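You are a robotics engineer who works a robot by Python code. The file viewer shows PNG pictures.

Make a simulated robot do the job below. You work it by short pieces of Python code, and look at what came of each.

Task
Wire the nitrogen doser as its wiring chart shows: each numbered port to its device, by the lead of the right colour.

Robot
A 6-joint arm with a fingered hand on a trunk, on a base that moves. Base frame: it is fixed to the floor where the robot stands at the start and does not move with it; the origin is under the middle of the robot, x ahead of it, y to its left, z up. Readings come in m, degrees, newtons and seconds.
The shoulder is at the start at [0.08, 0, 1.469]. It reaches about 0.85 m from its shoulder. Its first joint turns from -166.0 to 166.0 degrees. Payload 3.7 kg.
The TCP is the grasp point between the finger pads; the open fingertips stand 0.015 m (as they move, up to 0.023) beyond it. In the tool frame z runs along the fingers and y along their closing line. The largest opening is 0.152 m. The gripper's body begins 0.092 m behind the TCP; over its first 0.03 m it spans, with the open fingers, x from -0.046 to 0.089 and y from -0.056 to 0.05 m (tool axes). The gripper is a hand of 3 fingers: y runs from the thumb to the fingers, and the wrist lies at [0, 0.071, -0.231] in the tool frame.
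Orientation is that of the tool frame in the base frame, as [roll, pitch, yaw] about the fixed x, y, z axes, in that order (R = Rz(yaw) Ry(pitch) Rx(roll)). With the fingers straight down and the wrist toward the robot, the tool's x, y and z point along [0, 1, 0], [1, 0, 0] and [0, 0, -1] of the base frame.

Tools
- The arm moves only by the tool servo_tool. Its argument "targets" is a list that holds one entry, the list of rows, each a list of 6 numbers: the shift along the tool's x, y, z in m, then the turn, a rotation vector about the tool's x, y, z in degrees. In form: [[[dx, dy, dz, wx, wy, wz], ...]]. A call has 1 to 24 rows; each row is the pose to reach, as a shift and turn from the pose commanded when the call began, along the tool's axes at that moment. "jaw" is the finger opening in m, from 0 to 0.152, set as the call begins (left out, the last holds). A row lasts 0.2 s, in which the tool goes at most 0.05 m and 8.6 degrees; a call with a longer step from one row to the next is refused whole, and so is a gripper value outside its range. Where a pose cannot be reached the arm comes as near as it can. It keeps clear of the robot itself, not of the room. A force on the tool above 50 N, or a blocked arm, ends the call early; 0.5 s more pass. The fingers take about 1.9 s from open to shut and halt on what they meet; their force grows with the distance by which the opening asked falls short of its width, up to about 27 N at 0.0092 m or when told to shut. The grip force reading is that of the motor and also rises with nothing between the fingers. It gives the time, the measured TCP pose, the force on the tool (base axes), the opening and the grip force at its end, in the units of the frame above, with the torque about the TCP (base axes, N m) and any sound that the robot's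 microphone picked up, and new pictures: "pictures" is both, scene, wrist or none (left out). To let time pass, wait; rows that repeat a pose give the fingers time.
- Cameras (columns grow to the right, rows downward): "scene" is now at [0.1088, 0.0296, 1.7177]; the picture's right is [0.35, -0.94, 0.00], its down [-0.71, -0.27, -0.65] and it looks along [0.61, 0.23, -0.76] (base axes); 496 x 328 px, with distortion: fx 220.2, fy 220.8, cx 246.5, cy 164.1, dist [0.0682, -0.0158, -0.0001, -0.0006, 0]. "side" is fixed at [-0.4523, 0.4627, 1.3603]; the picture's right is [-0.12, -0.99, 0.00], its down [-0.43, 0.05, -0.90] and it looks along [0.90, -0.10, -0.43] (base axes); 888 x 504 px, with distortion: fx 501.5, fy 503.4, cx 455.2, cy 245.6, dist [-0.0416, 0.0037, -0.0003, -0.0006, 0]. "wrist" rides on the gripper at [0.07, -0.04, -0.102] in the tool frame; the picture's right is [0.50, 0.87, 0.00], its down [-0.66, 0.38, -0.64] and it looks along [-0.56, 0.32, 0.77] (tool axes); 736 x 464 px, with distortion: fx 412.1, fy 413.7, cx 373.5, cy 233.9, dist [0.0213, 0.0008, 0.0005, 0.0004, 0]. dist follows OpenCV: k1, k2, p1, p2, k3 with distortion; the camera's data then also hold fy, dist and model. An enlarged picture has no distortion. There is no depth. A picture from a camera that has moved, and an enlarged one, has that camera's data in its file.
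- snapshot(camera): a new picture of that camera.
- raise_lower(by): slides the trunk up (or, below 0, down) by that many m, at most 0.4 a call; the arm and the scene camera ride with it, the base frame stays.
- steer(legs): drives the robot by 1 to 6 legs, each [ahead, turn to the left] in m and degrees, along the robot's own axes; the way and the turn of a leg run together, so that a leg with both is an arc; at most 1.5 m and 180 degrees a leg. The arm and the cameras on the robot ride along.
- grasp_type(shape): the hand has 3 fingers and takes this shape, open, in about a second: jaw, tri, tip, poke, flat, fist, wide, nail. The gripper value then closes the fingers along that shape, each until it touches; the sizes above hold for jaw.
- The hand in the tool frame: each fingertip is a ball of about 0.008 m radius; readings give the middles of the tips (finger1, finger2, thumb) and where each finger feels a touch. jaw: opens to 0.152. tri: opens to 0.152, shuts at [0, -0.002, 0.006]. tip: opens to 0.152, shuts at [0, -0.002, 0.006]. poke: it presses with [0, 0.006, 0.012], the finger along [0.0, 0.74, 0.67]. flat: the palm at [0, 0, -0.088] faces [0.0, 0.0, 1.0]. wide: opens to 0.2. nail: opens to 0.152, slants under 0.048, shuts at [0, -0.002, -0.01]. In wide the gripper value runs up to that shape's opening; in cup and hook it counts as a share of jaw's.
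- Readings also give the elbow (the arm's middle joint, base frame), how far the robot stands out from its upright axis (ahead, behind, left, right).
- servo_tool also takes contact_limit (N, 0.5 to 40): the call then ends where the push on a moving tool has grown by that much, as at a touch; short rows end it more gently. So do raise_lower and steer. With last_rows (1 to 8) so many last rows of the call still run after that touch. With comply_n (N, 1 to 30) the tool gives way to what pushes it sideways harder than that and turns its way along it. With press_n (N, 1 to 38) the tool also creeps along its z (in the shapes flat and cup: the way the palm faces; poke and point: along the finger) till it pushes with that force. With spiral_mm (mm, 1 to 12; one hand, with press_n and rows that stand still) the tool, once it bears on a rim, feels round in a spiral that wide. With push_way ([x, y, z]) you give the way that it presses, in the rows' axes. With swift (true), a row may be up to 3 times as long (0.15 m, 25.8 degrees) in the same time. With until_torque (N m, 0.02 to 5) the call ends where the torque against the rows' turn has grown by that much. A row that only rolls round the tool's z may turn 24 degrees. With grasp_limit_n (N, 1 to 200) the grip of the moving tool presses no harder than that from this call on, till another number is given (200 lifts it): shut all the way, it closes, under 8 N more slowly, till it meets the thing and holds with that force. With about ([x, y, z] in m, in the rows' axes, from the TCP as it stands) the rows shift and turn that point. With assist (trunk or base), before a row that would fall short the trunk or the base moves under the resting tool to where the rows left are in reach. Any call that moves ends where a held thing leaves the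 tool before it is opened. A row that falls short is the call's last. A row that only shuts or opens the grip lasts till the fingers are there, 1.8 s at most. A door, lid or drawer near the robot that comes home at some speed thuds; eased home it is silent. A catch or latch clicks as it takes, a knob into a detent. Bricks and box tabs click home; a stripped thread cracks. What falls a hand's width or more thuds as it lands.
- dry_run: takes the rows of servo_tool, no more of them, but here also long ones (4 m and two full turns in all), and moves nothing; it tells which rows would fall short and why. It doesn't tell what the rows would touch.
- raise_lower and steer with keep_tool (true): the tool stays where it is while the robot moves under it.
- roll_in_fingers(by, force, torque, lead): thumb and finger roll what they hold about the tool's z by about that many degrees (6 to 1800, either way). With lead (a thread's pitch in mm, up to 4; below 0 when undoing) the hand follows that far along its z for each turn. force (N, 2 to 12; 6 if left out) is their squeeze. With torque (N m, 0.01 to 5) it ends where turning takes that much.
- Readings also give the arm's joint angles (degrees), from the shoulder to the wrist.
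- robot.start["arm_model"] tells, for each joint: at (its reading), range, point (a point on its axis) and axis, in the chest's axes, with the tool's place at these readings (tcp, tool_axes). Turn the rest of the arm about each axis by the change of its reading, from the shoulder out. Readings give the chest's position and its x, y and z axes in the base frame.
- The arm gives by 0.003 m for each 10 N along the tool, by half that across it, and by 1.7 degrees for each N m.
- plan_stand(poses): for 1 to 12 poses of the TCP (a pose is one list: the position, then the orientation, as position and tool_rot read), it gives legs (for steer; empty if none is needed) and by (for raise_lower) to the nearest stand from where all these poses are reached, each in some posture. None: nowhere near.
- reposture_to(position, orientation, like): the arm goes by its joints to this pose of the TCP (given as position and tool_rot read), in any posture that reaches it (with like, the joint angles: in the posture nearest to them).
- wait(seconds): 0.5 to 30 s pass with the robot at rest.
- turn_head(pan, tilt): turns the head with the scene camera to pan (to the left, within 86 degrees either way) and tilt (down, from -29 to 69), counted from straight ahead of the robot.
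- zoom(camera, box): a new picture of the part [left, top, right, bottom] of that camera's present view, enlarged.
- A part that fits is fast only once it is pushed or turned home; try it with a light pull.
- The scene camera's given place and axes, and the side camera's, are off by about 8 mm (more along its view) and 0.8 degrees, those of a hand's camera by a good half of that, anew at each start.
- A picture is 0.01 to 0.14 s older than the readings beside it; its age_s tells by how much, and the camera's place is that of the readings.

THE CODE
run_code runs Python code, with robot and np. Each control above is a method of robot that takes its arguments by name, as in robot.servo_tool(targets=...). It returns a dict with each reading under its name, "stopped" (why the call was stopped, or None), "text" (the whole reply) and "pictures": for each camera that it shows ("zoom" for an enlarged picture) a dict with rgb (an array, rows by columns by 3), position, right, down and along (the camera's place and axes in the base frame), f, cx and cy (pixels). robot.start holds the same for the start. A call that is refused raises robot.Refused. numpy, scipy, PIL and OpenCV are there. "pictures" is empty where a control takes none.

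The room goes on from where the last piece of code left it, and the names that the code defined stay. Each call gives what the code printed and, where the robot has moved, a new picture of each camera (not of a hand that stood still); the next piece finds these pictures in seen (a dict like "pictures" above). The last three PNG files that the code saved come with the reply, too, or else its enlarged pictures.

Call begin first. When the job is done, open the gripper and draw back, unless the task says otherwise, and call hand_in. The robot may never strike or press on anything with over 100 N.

Request:
begin()

```text
The code runs in /workdir/runs/start0.
t: 0.0
position: [0.4942, 0.0747, 0.8995]
tool_rot: [-179.9, 0.0, 90.1]
contact_force: [0.3, -0.1, -0.1]
moment: [-0.02, 0.0, -0.03]
gripper_width: 0.1517
gripper_force: 0.1
shape: jaw
fingertips: [[0.0733, 0.0421, 0.0063], [-0.073, 0.0416, 0.0061], [-0.0006, -0.0842, 0.0059]]
joint angles: [-8.8, 40.0, 0.0, 35.5, 6.2, -115.0, 9.4]
elbow: [0.3219, 0.0373, 1.2319]
trunk travel left (down, up): [-0.83, 0.01]
robot x, y, heading: [0.0, -0.0004, 0.1]
stands out: [0.62, 0.268, 0.304, 0.304]
chest position: [-0.0004, 0.0001, 1.4696]
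chest axes: [[1.0, 0.0, 0.0], [0.0, 1.0, 0.0], [0.0, 0.0, 1.0]]
head pan, tilt: [20.5, 49.7]
at 0 s; pictures: scene, wrist, side
```

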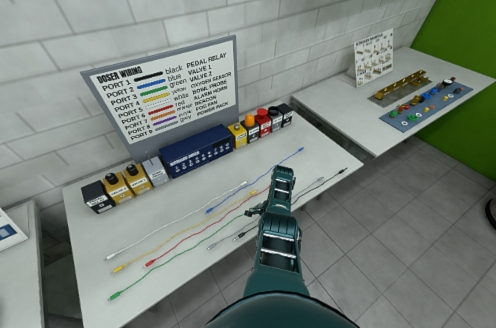

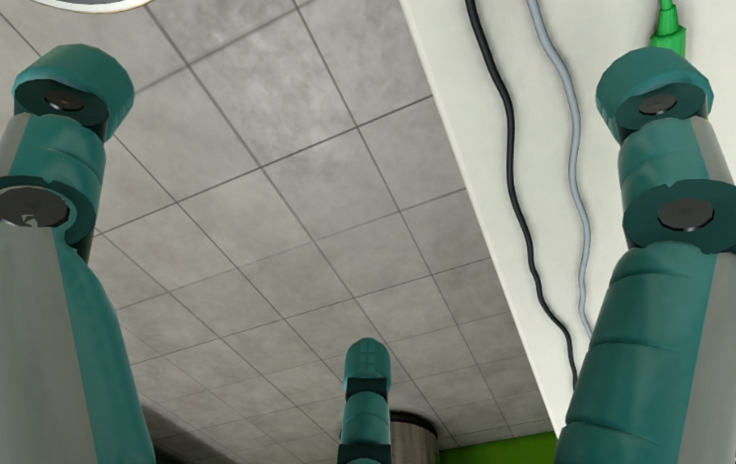

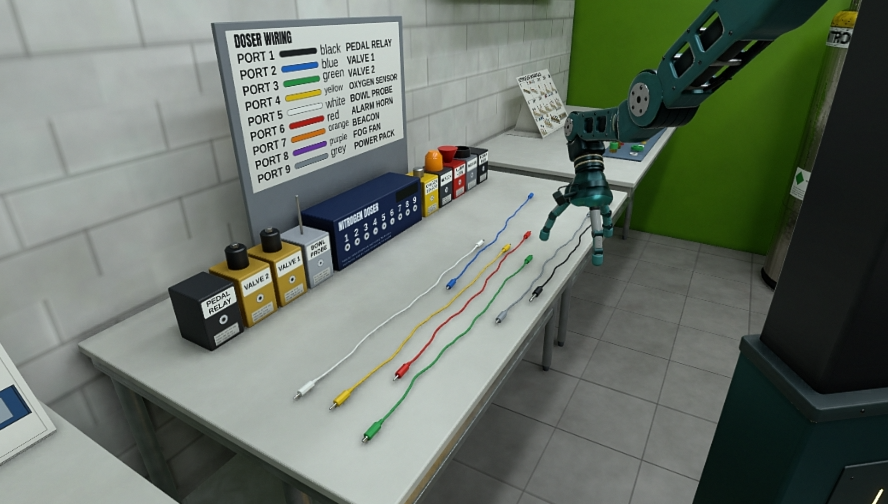

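```python
import numpy as np, json
from PIL import Image
print({k:(v if k!='pictures' else None) for k,v in robot.start.items() if k not in('text',)})
def save(p,name):
    Image.fromarray(np.asarray(p['rgb']).astype(np.uint8)).save(name)
r=robot.zoom(camera='side',box=[200,0,420,200]); save(r['pictures']['zoom'],'a.png')
print({k:v for k,v in r['pictures']['zoom'].items() if k!='rgb'}, r['pictures']['zoom']['rgb'].shape)
r=robot.zoom(camera='side',box=[150,170,370,360]); save(r['pictures']['zoom'],'b.png')
r=robot.zoom(camera='side',box=[320,130,510,270]); save(r['pictures']['zoom'],'c.png')
```

```text
{'stopped': None, 't': 0.0, 'position': [0.4942, 0.0747, 0.8995], 'tool_rot': [-179.9, 0.0, 90.1], 'contact_force': [0.3, -0.1, -0.1], 'moment': [-0.02, 0.0, -0.03], 'gripper_width': 0.1517, 'gripper_force': 0.1, 'shape': 'jaw', 'fingertips': [[0.0733, 0.0421, 0.0063], [-0.073, 0.0416, 0.0061], [-0.0006, -0.0842, 0.0059]], 'joint angles': [-8.8, 40.0, 0.0, 35.5, 6.2, -115.0, 9.4], 'elbow': [0.3219, 0.0373, 1.2319], 'trunk travel left (down, up)': [-0.83, 0.01], 'robot x, y, heading': [0.0, -0.0004, 0.1], 'stands out': [0.62, 0.268, 0.304, 0.304], 'chest position': [-0.0004, 0.0001, 1.4696], 'chest axes': [[1.0, 0.0, 0.0], [0.0, 1.0, 0.0], [0.0, 0.0, 1.0]], 'head pan, tilt': [20.5, 49.7], 'pictures': None, 'arm_model': {'at': [-8.76, 39.96, 0.0, 35.51, 6.21, -115.0, 9.37], 'range': [[-164.0, 164.0], [-66.0, 124.0], [0.0, 0.0], [2.0, 147.0], [-164.0, 164.0], [-115.0, 55.0], [-172.0, 172.0]], 'point': [[0.0799, 0.0, 0.0983], [0.0799, 0.0, 0.0001], [0.1449, 0.01, -0.0784], [0.3231, 0.0375, -0.239], [0.3946, 0.0485, -0.294], [0.5648, 0.0747, -0.3386], [0.5198, 0.0747, -0.3923]], 'axis': [[0.0, 0.0, -1.0], [0.1524, -0.9883, 0.0], [0.0, 0.0, 0.0], [0.1524, -0.9883, 0.0], [0.9567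, 0.1475, -0.251], [0.1246, -0.9867, -0.1047], [-0.6427, 0.0001, -0.7661]], 'slides': [False, False, False, False, False, False, False], 'tcp': [0.4941, 0.0747, -0.5692], 'tool_axes': [[0.0001, 1.0, 0.0001], [1.0, -0.0001, 0.0001], [0.0001, 0.0001, -1.0]]}}
{'position': array([-0.4523,  0.4627,  1.3603]), 'right': array([-0.1156, -0.9933,  0.    ]), 'down': array([-0.4274,  0.0498, -0.9027]), 'along': array([ 0.8966, -0.1044, -0.4303]), 'f': 1240.2, 'cx': 809.2, 'cy': 616.9, 'age_s': 0.04} (505, 888, 3)
at 0 s; pictures: a.png, b.png, c.png
```

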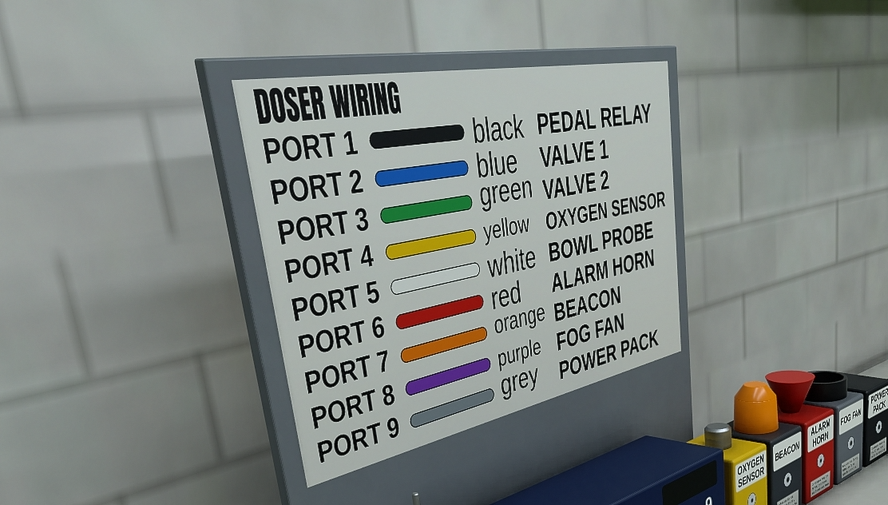

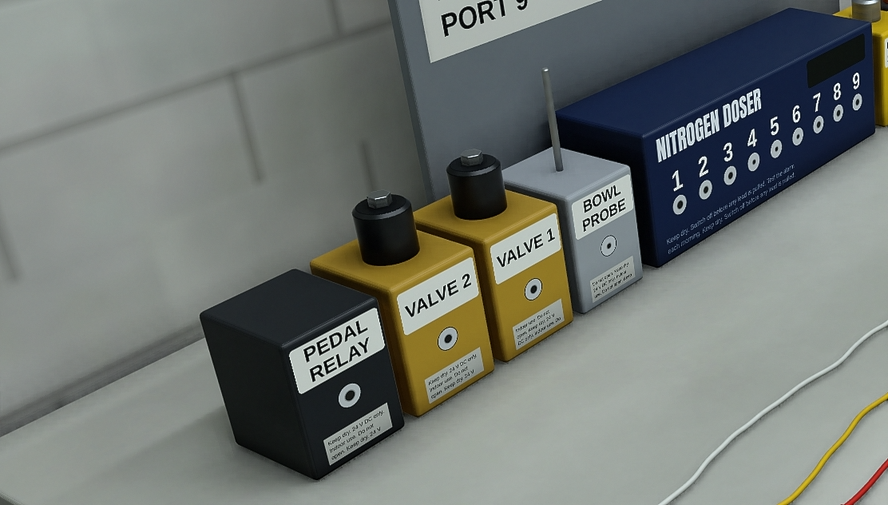

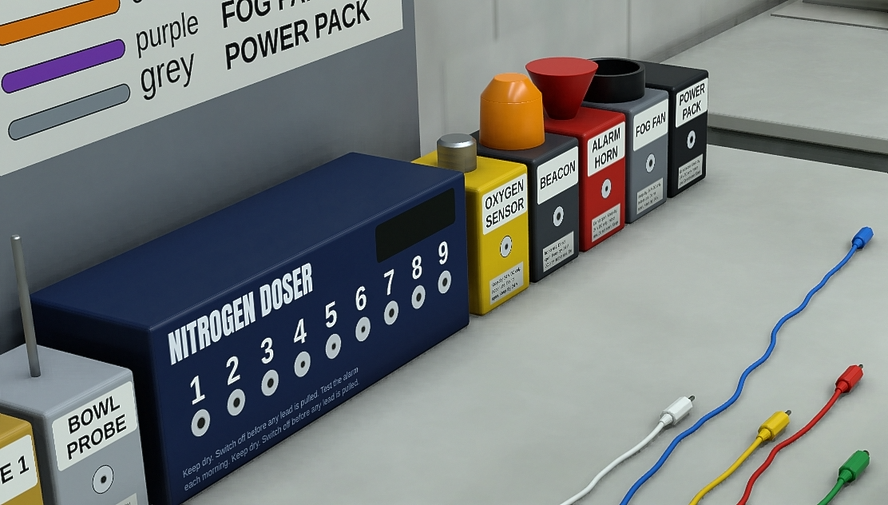

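```python
r=robot.zoom(camera='side',box=[420,170,660,350]); save(r['pictures']['zoom'],'a.png')
r=robot.zoom(camera='scene',box=[220,100,380,260]); save(r['pictures']['zoom'],'b.png')
r=robot.zoom(camera='scene',box=[70,150,290,320]); save(r['pictures']['zoom'],'c.png')
```

```text
at 0 s; pictures: a.png, b.png, c.png
```

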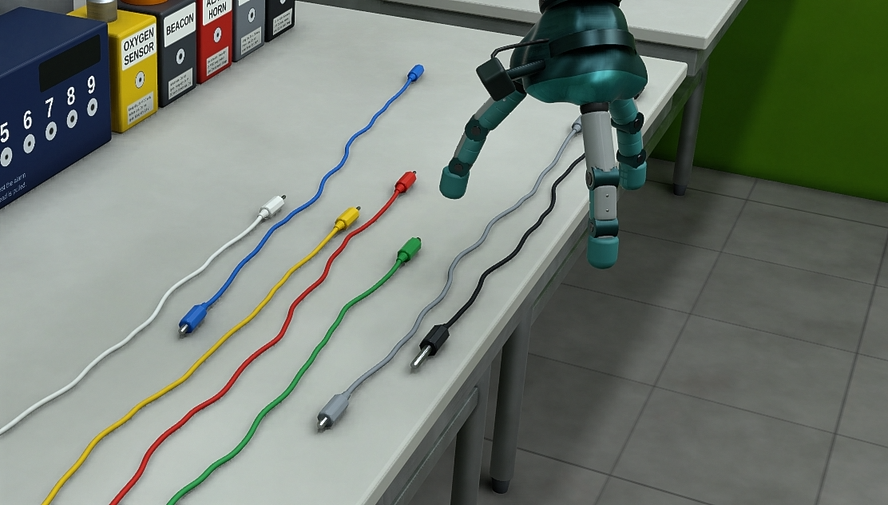

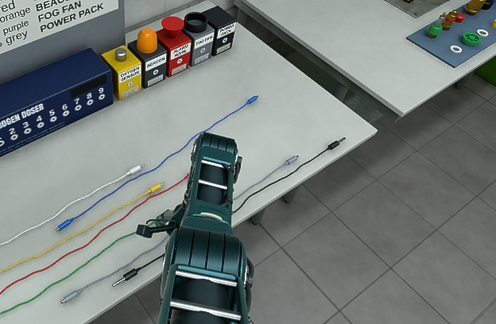

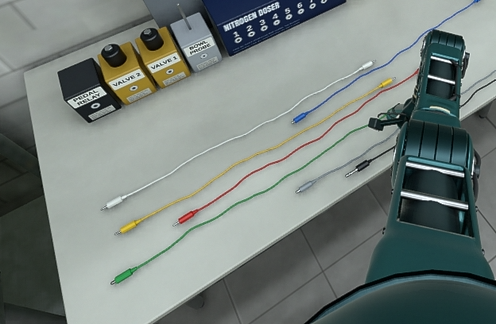

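```python
ims=[]
for pan,tilt in [(80,45),(45,45),(-20,45),(-70,45)]:
    r=robot.turn_head(pan=pan,tilt=tilt)
    ims.append(r['pictures']['scene']['rgb'])
    print(r['t'])
big=np.vstack([np.hstack(ims[:2]),np.hstack(ims[2:])])
Image.fromarray(big.astype(np.uint8)).resize((big.shape[1]*3//2,big.shape[0]*3//2),Image.LANCZOS).save('a.png')
```

```text
1.7
3.1
4.9
6.4
at 6 s; pictures: scene, wrist, side, a.png
```

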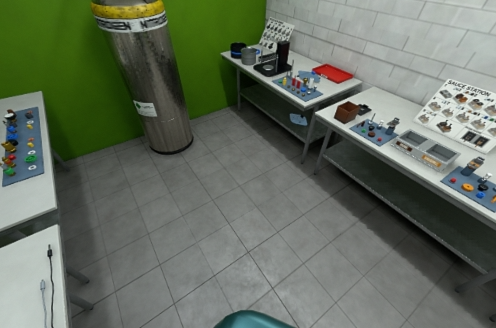

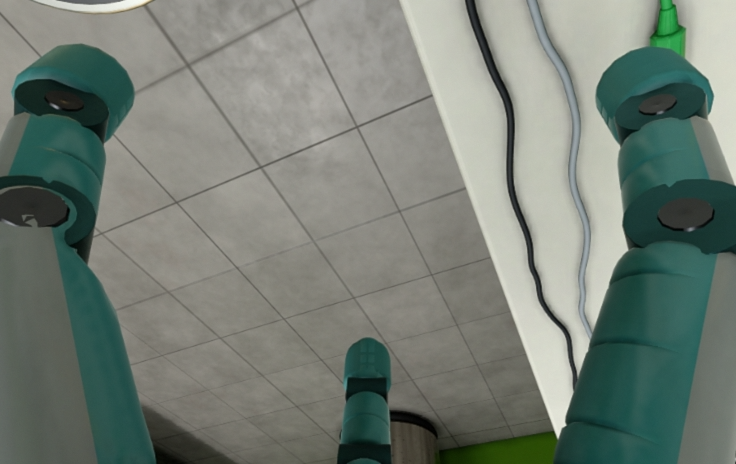

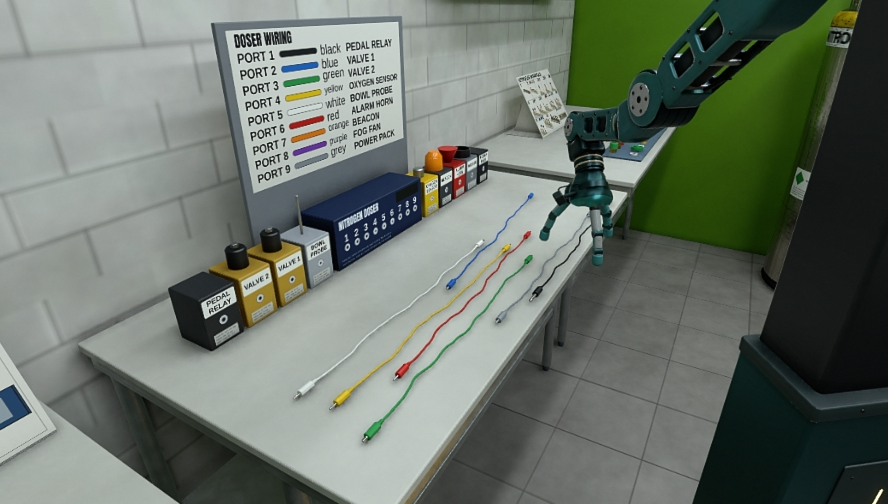

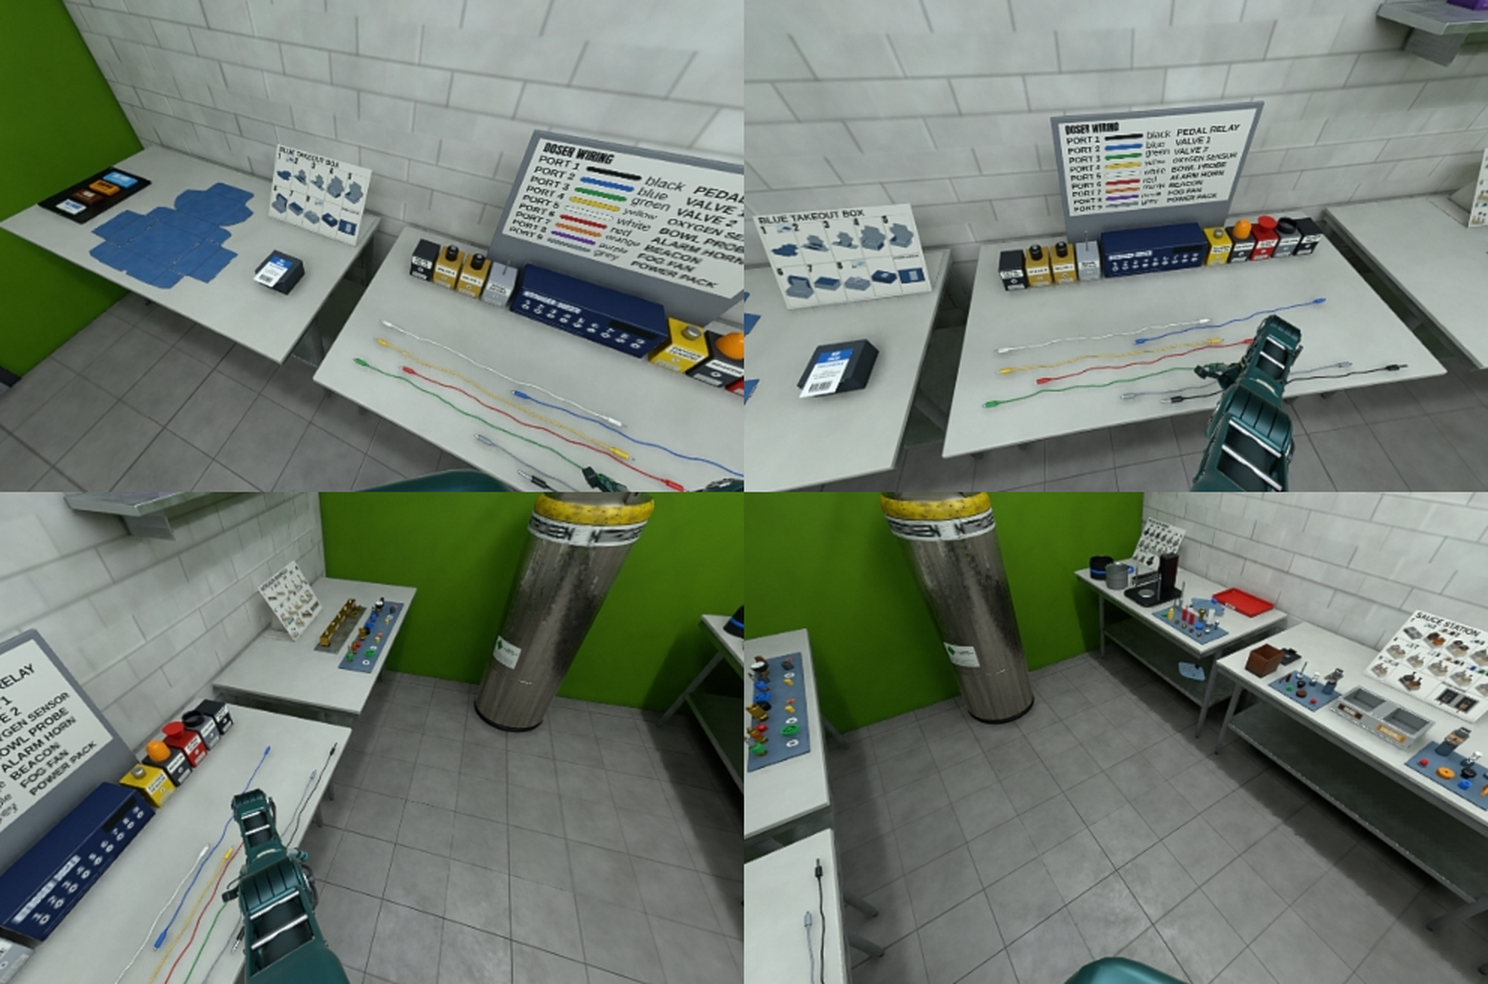

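```python
ims=[]
for pan,tilt in [(10,5),(60,5),(-45,5),(-86,15)]:
    r=robot.turn_head(pan=pan,tilt=tilt)
    ims.append(r['pictures']['scene']['rgb'])
big=np.vstack([np.hstack(ims[:2]),np.hstack(ims[2:])])
Image.fromarray(big.astype(np.uint8)).resize((big.shape[1]*3//2,big.shape[0]*3//2),Image.LANCZOS).save('a.png')
```

```text
at 14 s; pictures: scene, wrist, side, a.png
```

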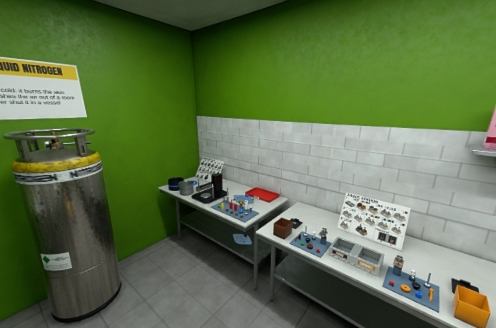

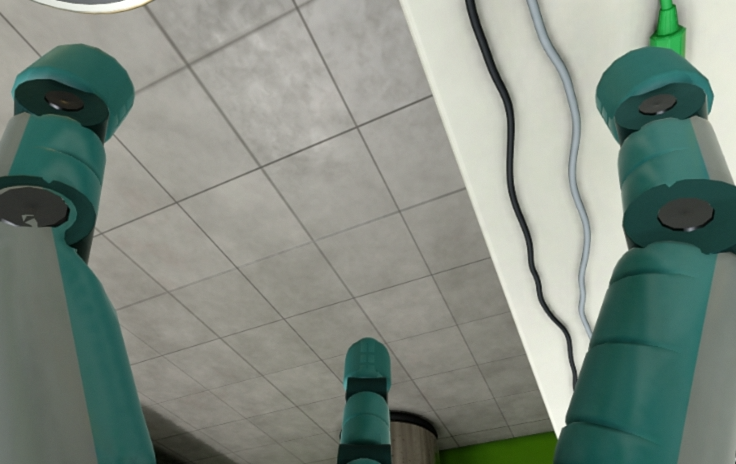

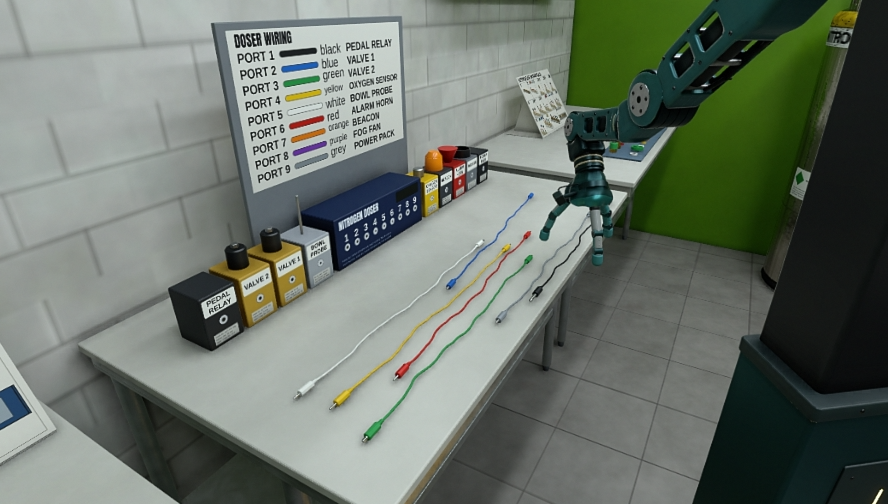

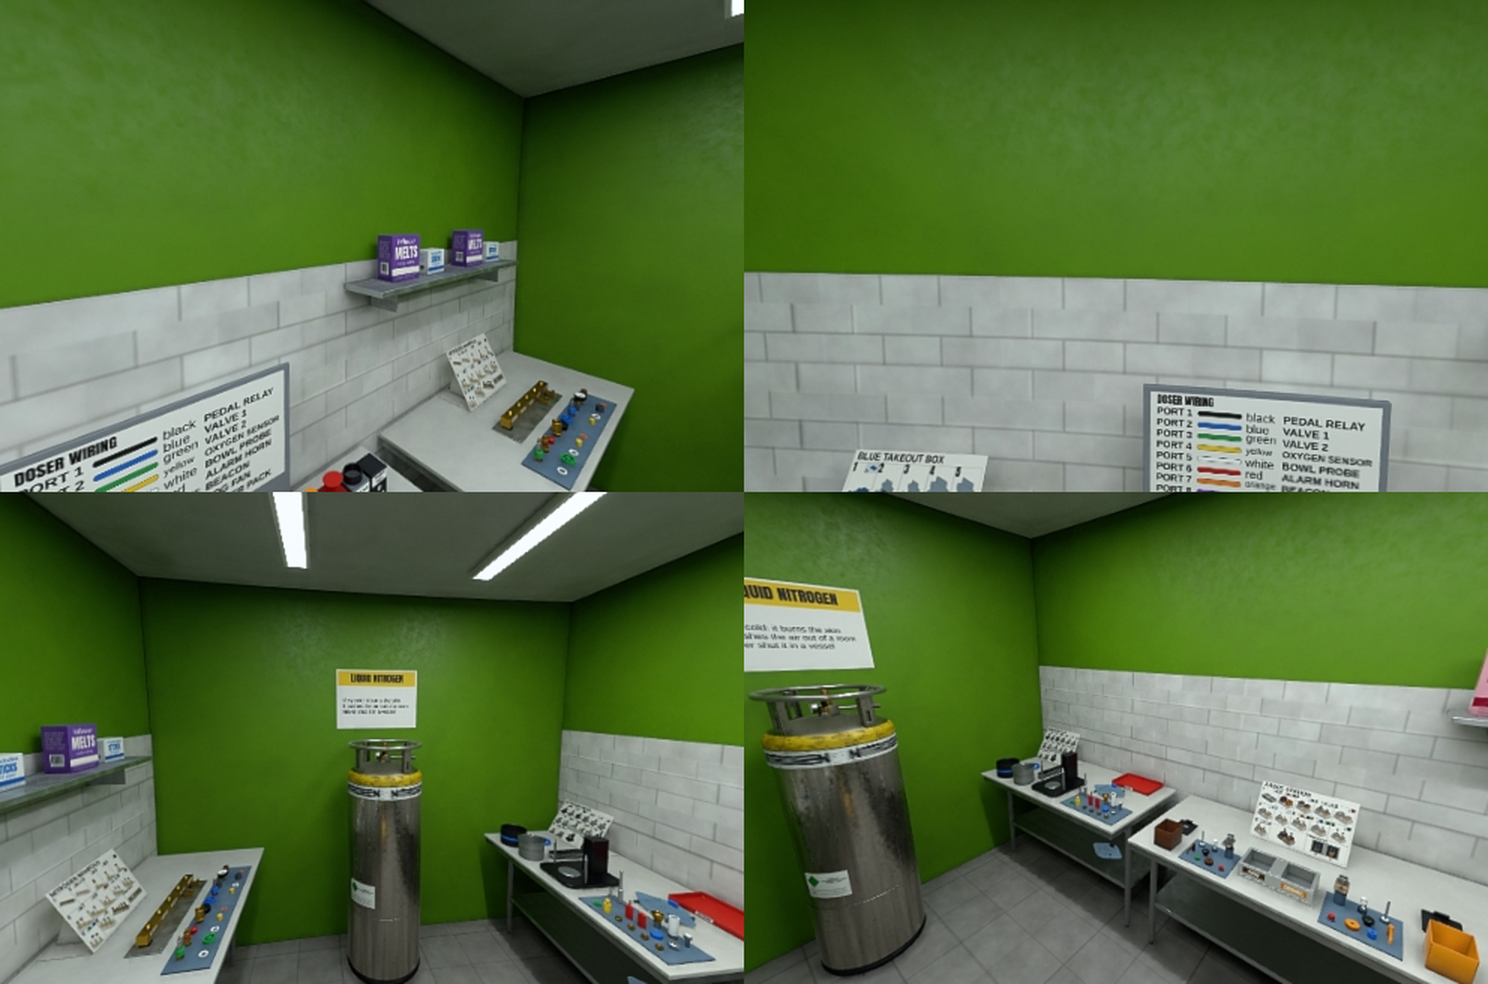

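```python
import cv2
from scipy.spatial.transform import Rotation as Rot
def info(p): return {k:v for k,v in p.items() if k!='rgb'}
r=robot.turn_head(pan=50,tilt=55)
print(info(r['pictures']['scene']))
print(r['text'])
S0=r['pictures']['scene']
r=robot.zoom(camera='side',box=[60,330,620,504]); save(r['pictures']['zoom'],'a.png')
r=robot.zoom(camera='scene',box=[100,60,460,300]); save(r['pictures']['zoom'],'b.png')
r=robot.snapshot(camera='side'); print(info(r['pictures']['side'])); SD=r['pictures']['side']
```

```text
{'position': array([0.0805, 0.0599, 1.7102]), 'right': array([ 0.7646, -0.6445,  0.    ]), 'down': array([-0.5275, -0.6258, -0.5745]), 'along': array([ 0.3703,  0.4393, -0.8185]), 'f': 220.2, 'cx': 246.5, 'cy': 164.1, 'fy': 220.8, 'dist': array([ 0.0682, -0.0158, -0.0001, -0.0006,  0.    ]), 'model': 'radial', 'age_s': 0.021}
t: 16.2
position: [0.4942, 0.0747, 0.8995]
tool_rot: [-179.9, 0.0, 90.1]
contact_force: [-0.2, 0.0, 0.1]
moment: [-0.01, -0.01, -0.02]
gripper_width: 0.1517
gripper_force: 0.0
shape: jaw
fingertips: [[0.0733, 0.0421, 0.0063], [-0.073, 0.0416, 0.0061], [-0.0006, -0.0842, 0.0059]]
joint angles: [-8.8, 40.0, 0.0, 35.5, 6.2, -115.0, 9.4]
elbow: [0.3219, 0.0373, 1.2319]
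trunk travel left (down, up): [-0.83, 0.01]
robot x, y, heading: [0.0, -0.0004, 0.1]
stands out: [0.62, 0.268, 0.304, 0.304]
chest position: [-0.0004, 0.0001, 1.4696]
chest axes: [[1.0, 0.0, -0.0001], [0.0, 1.0, 0.0], [0.0001, 0.0, 1.0]]
head pan, tilt: [49.9, 54.9]
{'position': array([-0.4523,  0.4627,  1.3603]), 'right': array([-0.1156, -0.9933,  0.    ]), 'down': array([-0.4274,  0.0498, -0.9027]), 'along': array([ 0.8966, -0.1044, -0.4303]), 'f': 501.5, 'cx': 455.2, 'cy': 245.6, 'fy': 503.4, 'dist': array([-0.0416,  0.0037, -0.0003, -0.0006,  0.    ]), 'model': 'radial', 'age_s': 0.04}
at 16 s; pictures: scene, wrist, side, a.png, b.png
```

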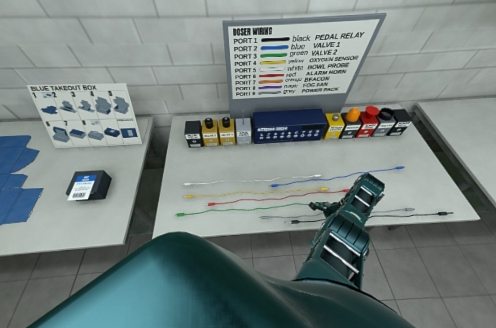

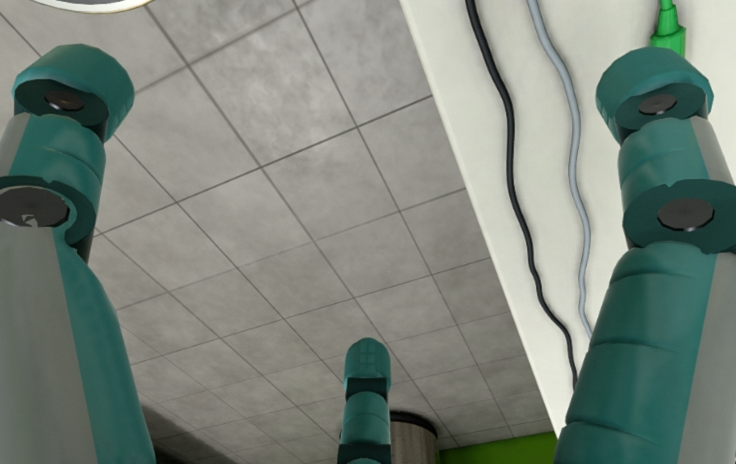

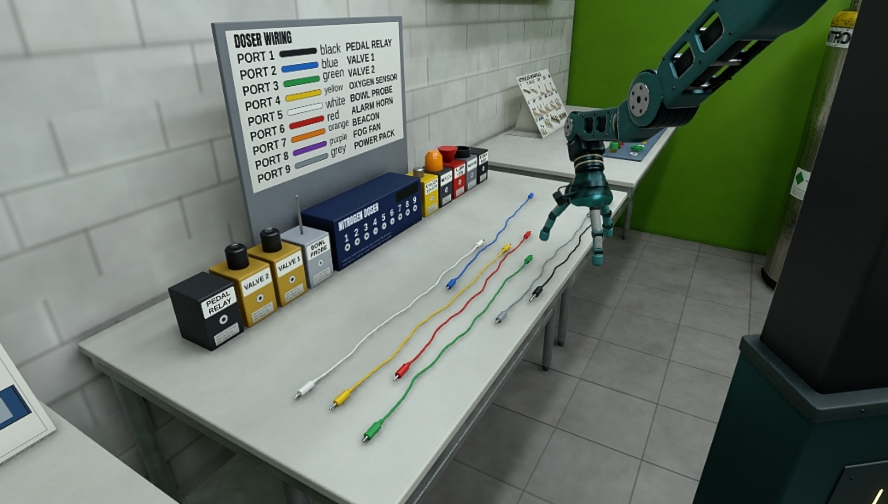

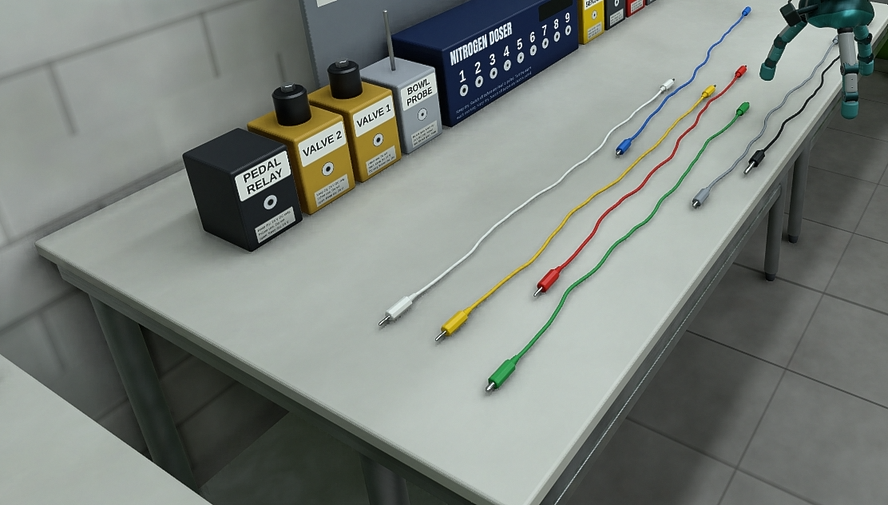

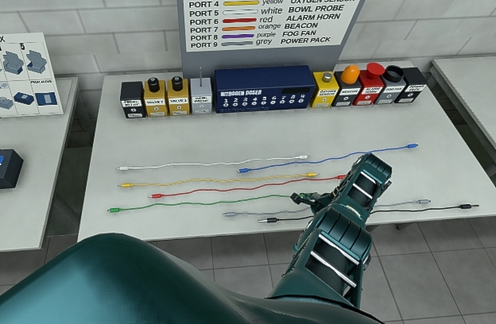

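```python
def Kof(p): return np.array([[p['f'],0,p['cx']],[0,p.get('fy',p['f']),p['cy']],[0,0,1.]])
def Rof(p):
    M=np.array([p['right'],p['down'],p['along']],float).T
    U,_,Vt=np.linalg.svd(M); return U@Vt
def ray(p,u,v):
    d=p.get('dist',None)
    xy=cv2.undistortPoints(np.array([[[u,v]]],float),Kof(p),None if d is None else np.array(d,float))[0,0]
    w=Rof(p)@np.array([xy[0],xy[1],1.]); return np.array(p['position'],float),w/np.linalg.norm(w)
def proj(p,X):
    X=np.atleast_2d(X).astype(float); Xc=(X-np.array(p['position']))@Rof(p)
    d=p.get('dist',None)
    uv,_=cv2.projectPoints(Xc,np.zeros(3),np.zeros(3),Kof(p),np.zeros(5) if d is None else np.array(d,float))
    return uv[:,0,:]
def tri(rays):
    A=np.zeros((3,3));b=np.zeros(3)
    for o,w in rays:
        M=np.eye(3)-np.outer(w,w);A+=M;b+=M@o
    X=np.linalg.solve(A,b)
    return X,[float(np.linalg.norm(np.cross(X-o,w))) for o,w in rays]
def onz(p,u,v,z):
    o,w=ray(p,u,v); return o+w*(z-o[2])/w[2]
np.set_printoptions(precision=4,suppress=True,linewidth=150)
pairs={'white L':((306,389),(186,184)),'yellow L':((342,398),(188,197)),'green L':((373,431),(180,215)),'red L':((402,371),(211,204)),'blue R':((531,196),(399,168)),'blue L':((451,284),(275,185)),
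'tab far L':((79,344),(171,117)),'pedal':((223,320),(194,141)),'port1':((347,247),(261,138)),'port9':((414,207),(318,135)),'power':((483,167),(401,130))}
for k,(a,b) in pairs.items():
    print(k,*tri([ray(SD,*a),ray(S0,*b)]))
```

```text
white L [0.197  0.6327 0.8106] [0.0048002603925330995, 0.004800260392532989]
yellow L [0.1696 0.5718 0.8093] [0.002969381428032761, 0.002969381428032555]
green L [0.0994 0.5222 0.8056] [0.003447473863198986, 0.003447473863199078]
red L [0.2285 0.4775 0.8065] [0.003882084504964896, 0.0038820845049645724]
blue R [1.025  0.0499 0.8152] [0.0038073971708975154, 0.0038073971708974786]
blue L [0.5124 0.3633 0.8062] [0.004107850211581261, 0.004107850211581341]
tab far L [0.367  1.0747 0.8076] [0.005041493660950902, 0.005041493660950748]
pedal [0.3558 0.8003 0.8489] [0.004507820923921549, 0.004507820923921813]
port1 [0.6304 0.5945 0.853 ] [0.0026011139722134907, 0.002601113972213546]
port9 [0.8759 0.4242 0.8488] [0.001115921671533758, 0.0011159216715337468]
power [1.215  0.1701 0.8557] [0.0013035570655304024, 0.0013035570655304998]
at 16 s; pictures: none, as the robot has not moved
```

```python
r=robot.steer(legs=[[0,-126]]); print(r['text'])
ims=[]
for pan,tilt in [(50,35),(0,35),(-50,35),(-86,35)]:
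    r=robot.turn_head(pan=pan,tilt=tilt)
    ims.append(r['pictures']['scene']['rgb'])
big=np.vstack([np.hstack(ims[:2]),np.hstack(ims[2:])])
Image.fromarray(big.astype(np.uint8)).resize((big.shape[1]*3//2,big.shape[0]*3//2),Image.LANCZOS).save('a.png')
```

```text
t: 21.8
position: [-0.2425, -0.4365, 0.8997]
tool_rot: [180.0, -0.1, -37.6]
contact_force: [0.3, 0.7, -0.1]
moment: [-0.02, 0.0, 0.01]
gripper_width: 0.1517
gripper_force: 0.1
shape: jaw
fingertips: [[0.0733, 0.0421, 0.0063], [-0.073, 0.0416, 0.0061], [-0.0006, -0.0842, 0.0059]]
joint angles: [-8.7, 40.0, 0.0, 35.4, 6.2, -114.9, 9.2]
elbow: [-0.1699, -0.2799, 1.2312]
trunk travel left (down, up): [-0.83, 0.01]
robot x, y, heading: [-0.0007, 0.0018, -127.2]
stands out: [0.62, 0.268, 0.304, 0.304]
chest position: [-0.0006, 0.0001, 1.4696]
chest axes: [[-0.6103, -0.7922, -0.0001], [0.7922, -0.6103, 0.0001], [-0.0001, 0.0, 1.0]]
head pan, tilt: [49.9, 54.9]
at 28 s; pictures: scene, wrist, side, a.png
```

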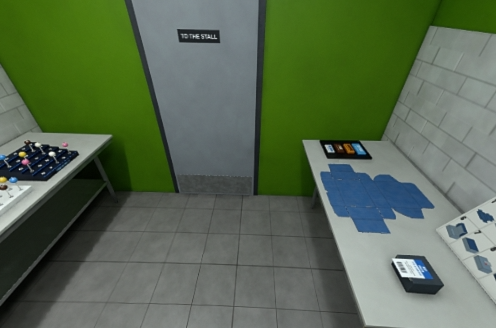

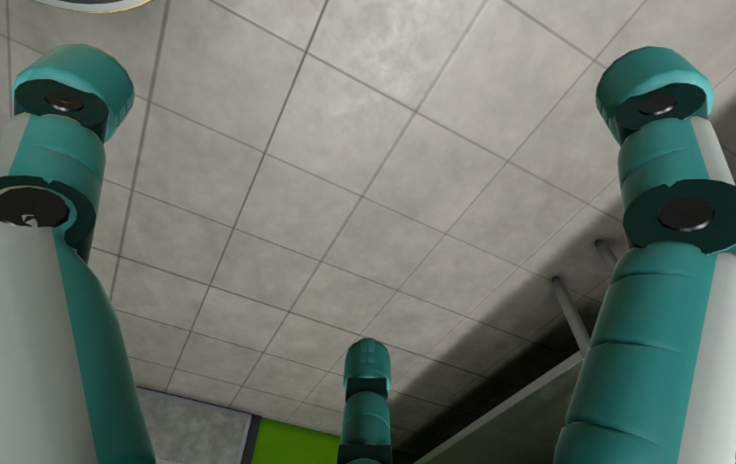

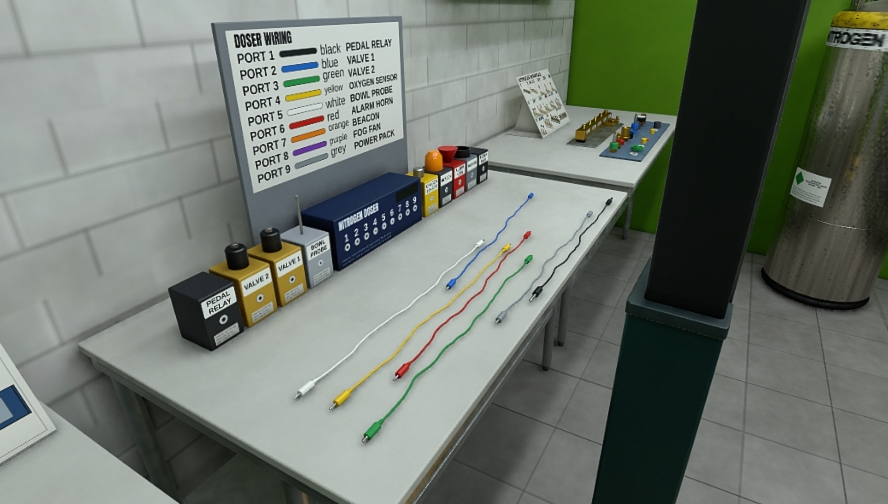

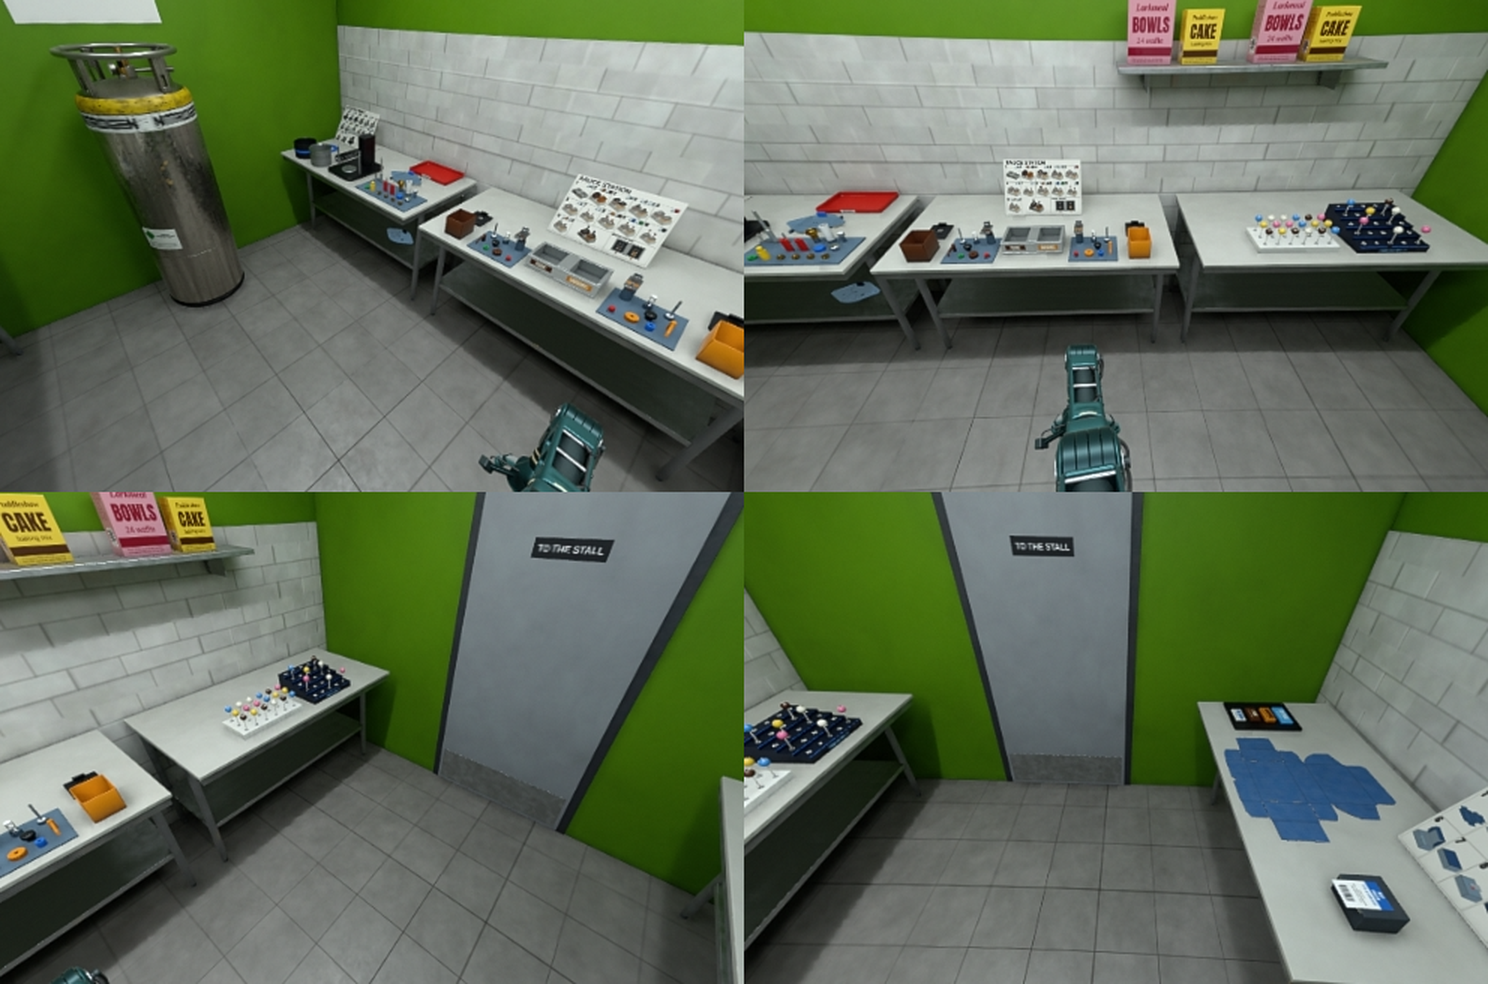

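```python
r=robot.steer(legs=[[0.6,0],[0,180]]); print(r['text'])
r=robot.turn_head(pan=-15,tilt=40)
r=robot.raise_lower(by=-0.4); print(r['stopped'])
r=robot.turn_head(pan=-15,tilt=30)
r=robot.zoom(camera='scene',box=[100,60,400,260]); save(r['pictures']['zoom'],'a.png')
```

```text
t: 38.3
position: [-0.1281, -0.024, 0.9001]
tool_rot: [-180.0, 0.0, 143.9]
contact_force: [0.2, -0.3, 0.6]
moment: [0.04, 0.0, 0.01]
gripper_width: 0.1517
gripper_force: 0.1
shape: jaw
fingertips: [[0.0733, 0.0421, 0.0063], [-0.073, 0.0416, 0.0061], [-0.0006, -0.0842, 0.0059]]
joint angles: [-8.7, 40.1, 0.0, 35.3, 6.1, -114.9, 9.3]
elbow: [-0.2002, -0.1865, 1.233]
trunk travel left (down, up): [-0.83, 0.01]
robot x, y, heading: [-0.3603, -0.4707, 54.0]
stands out: [0.62, 0.268, 0.304, 0.304]
chest position: [-0.3597, -0.4679, 1.4698]
chest axes: [[0.5893, 0.8079, 0.0], [-0.8079, 0.5893, 0.0], [0.0, 0.0, 1.0]]
head pan, tilt: [-85.9, 35.1]
None
at 47 s; pictures: scene, wrist, side, a.png
```

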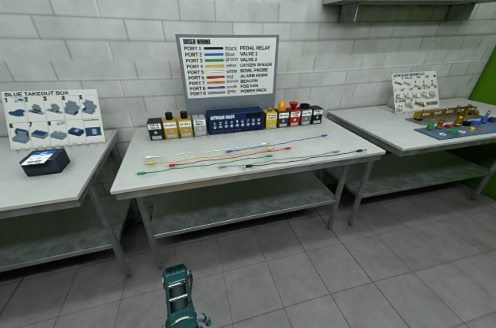

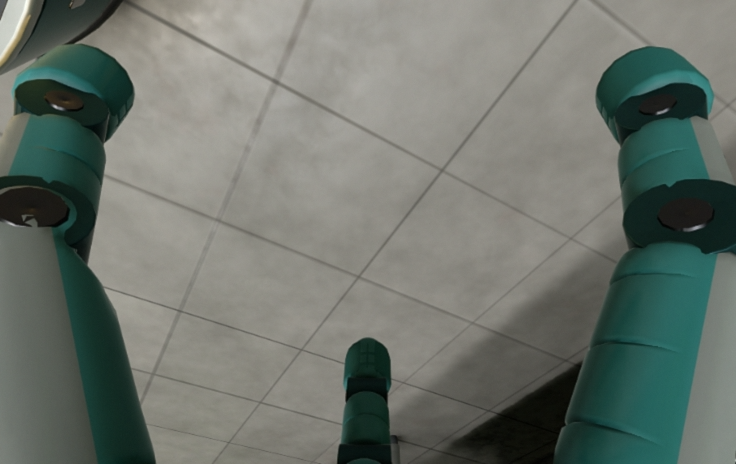

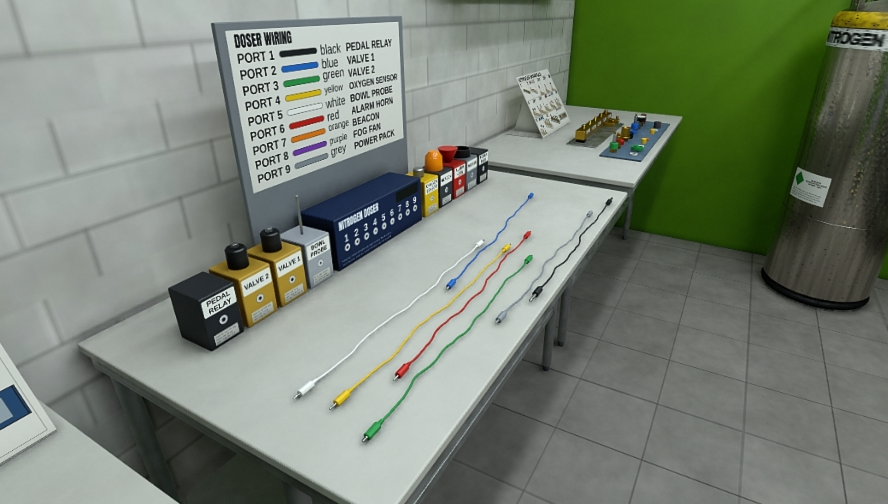

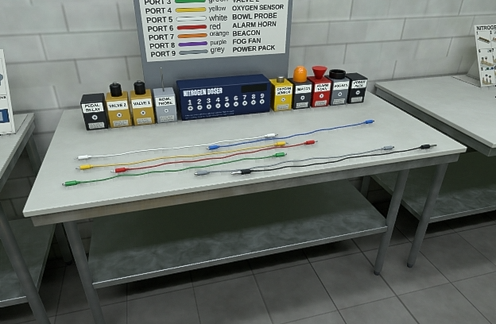

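```python
r=robot.raise_lower(by=-0.33); print(r['stopped'],r['position'])
r=robot.turn_head(pan=-15,tilt=20)
r=robot.zoom(camera='scene',box=[130,100,370,270]); save(r['pictures']['zoom'],'a.png')
r=robot.turn_head(pan=35,tilt=20); a=r['pictures']['scene']['rgb']
r=robot.turn_head(pan=-50,tilt=20); b=r['pictures']['scene']['rgb']
big=np.hstack([a,b]); Image.fromarray(big.astype(np.uint8)).resize((big.shape[1]*3//2,big.shape[0]*3//2),Image.LANCZOS).save('b.png')
```

```text
None [-0.128, -0.0251, 0.1699]
at 56 s; pictures: scene, wrist, side, a.png, b.png
```

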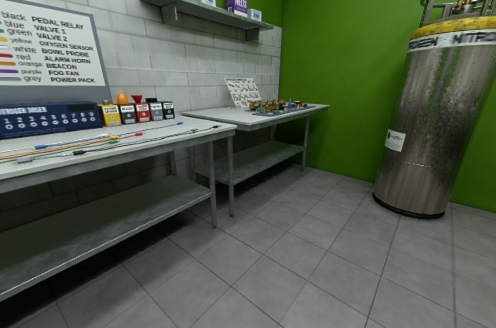

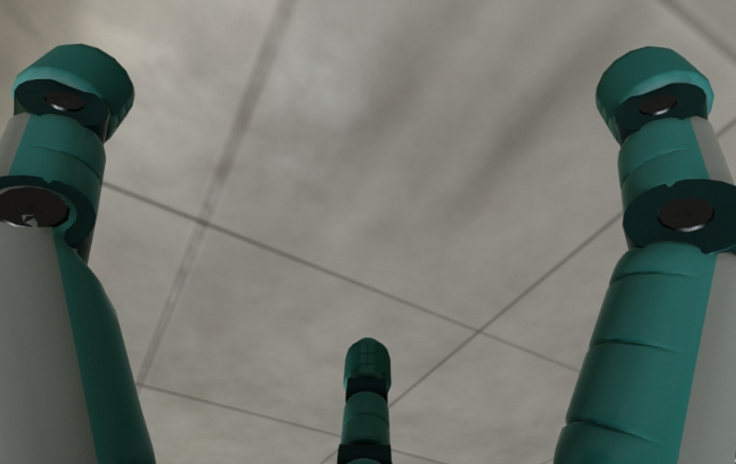

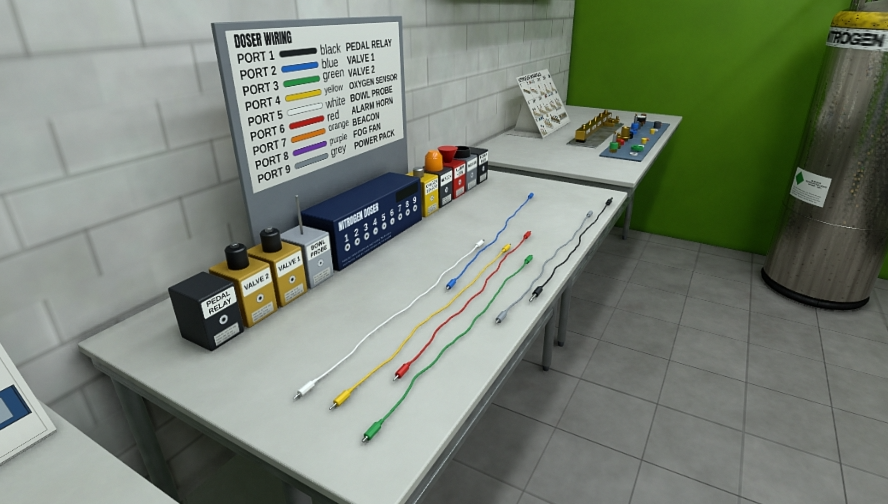

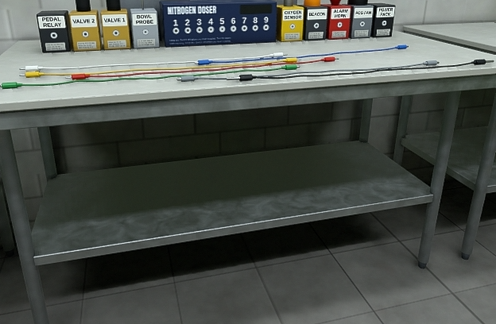

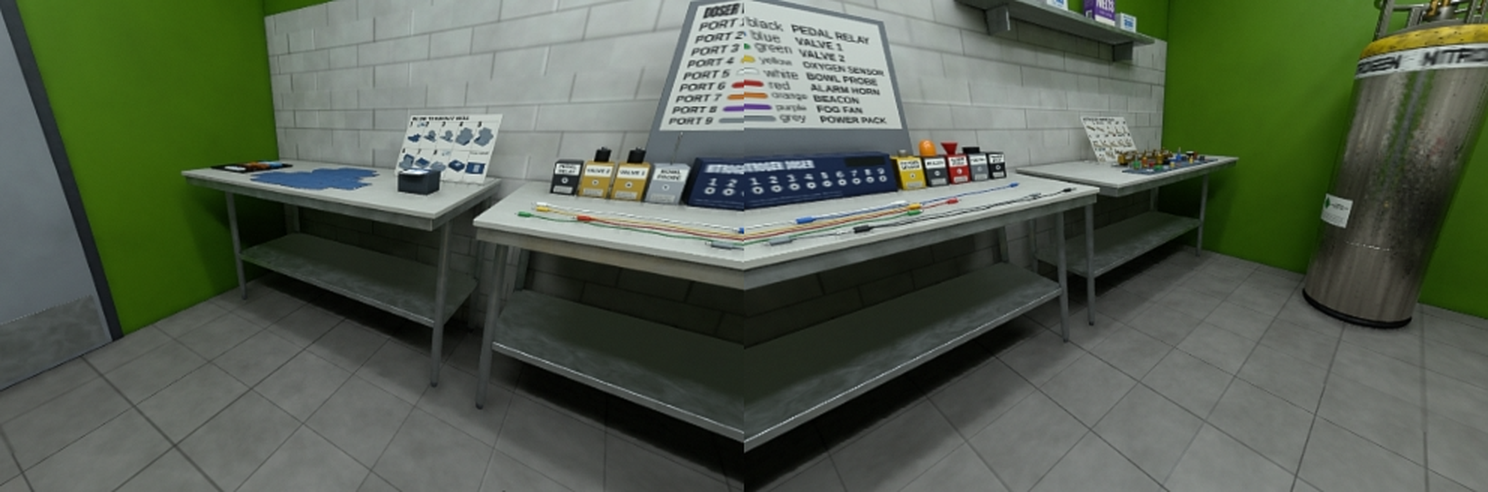

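```python
r=robot.raise_lower(by=0.1)
r=robot.steer(legs=[[0,180]]); print(r['stopped'],r['robot x, y, heading'])
ims=[]
for pan,tilt in [(62,18),(20,20),(-25,20),(-60,18)]:
    r=robot.turn_head(pan=pan,tilt=tilt)
    ims.append(r['pictures']['scene']['rgb'])
big=np.vstack([np.hstack(ims[:2]),np.hstack(ims[2:])])
Image.fromarray(big.astype(np.uint8)).resize((big.shape[1]*3//2,big.shape[0]*3//2),Image.LANCZOS).save('a.png')
```

```text
None [-0.3639, -0.47, -129.4]
at 72 s; pictures: scene, wrist, side, a.png
```

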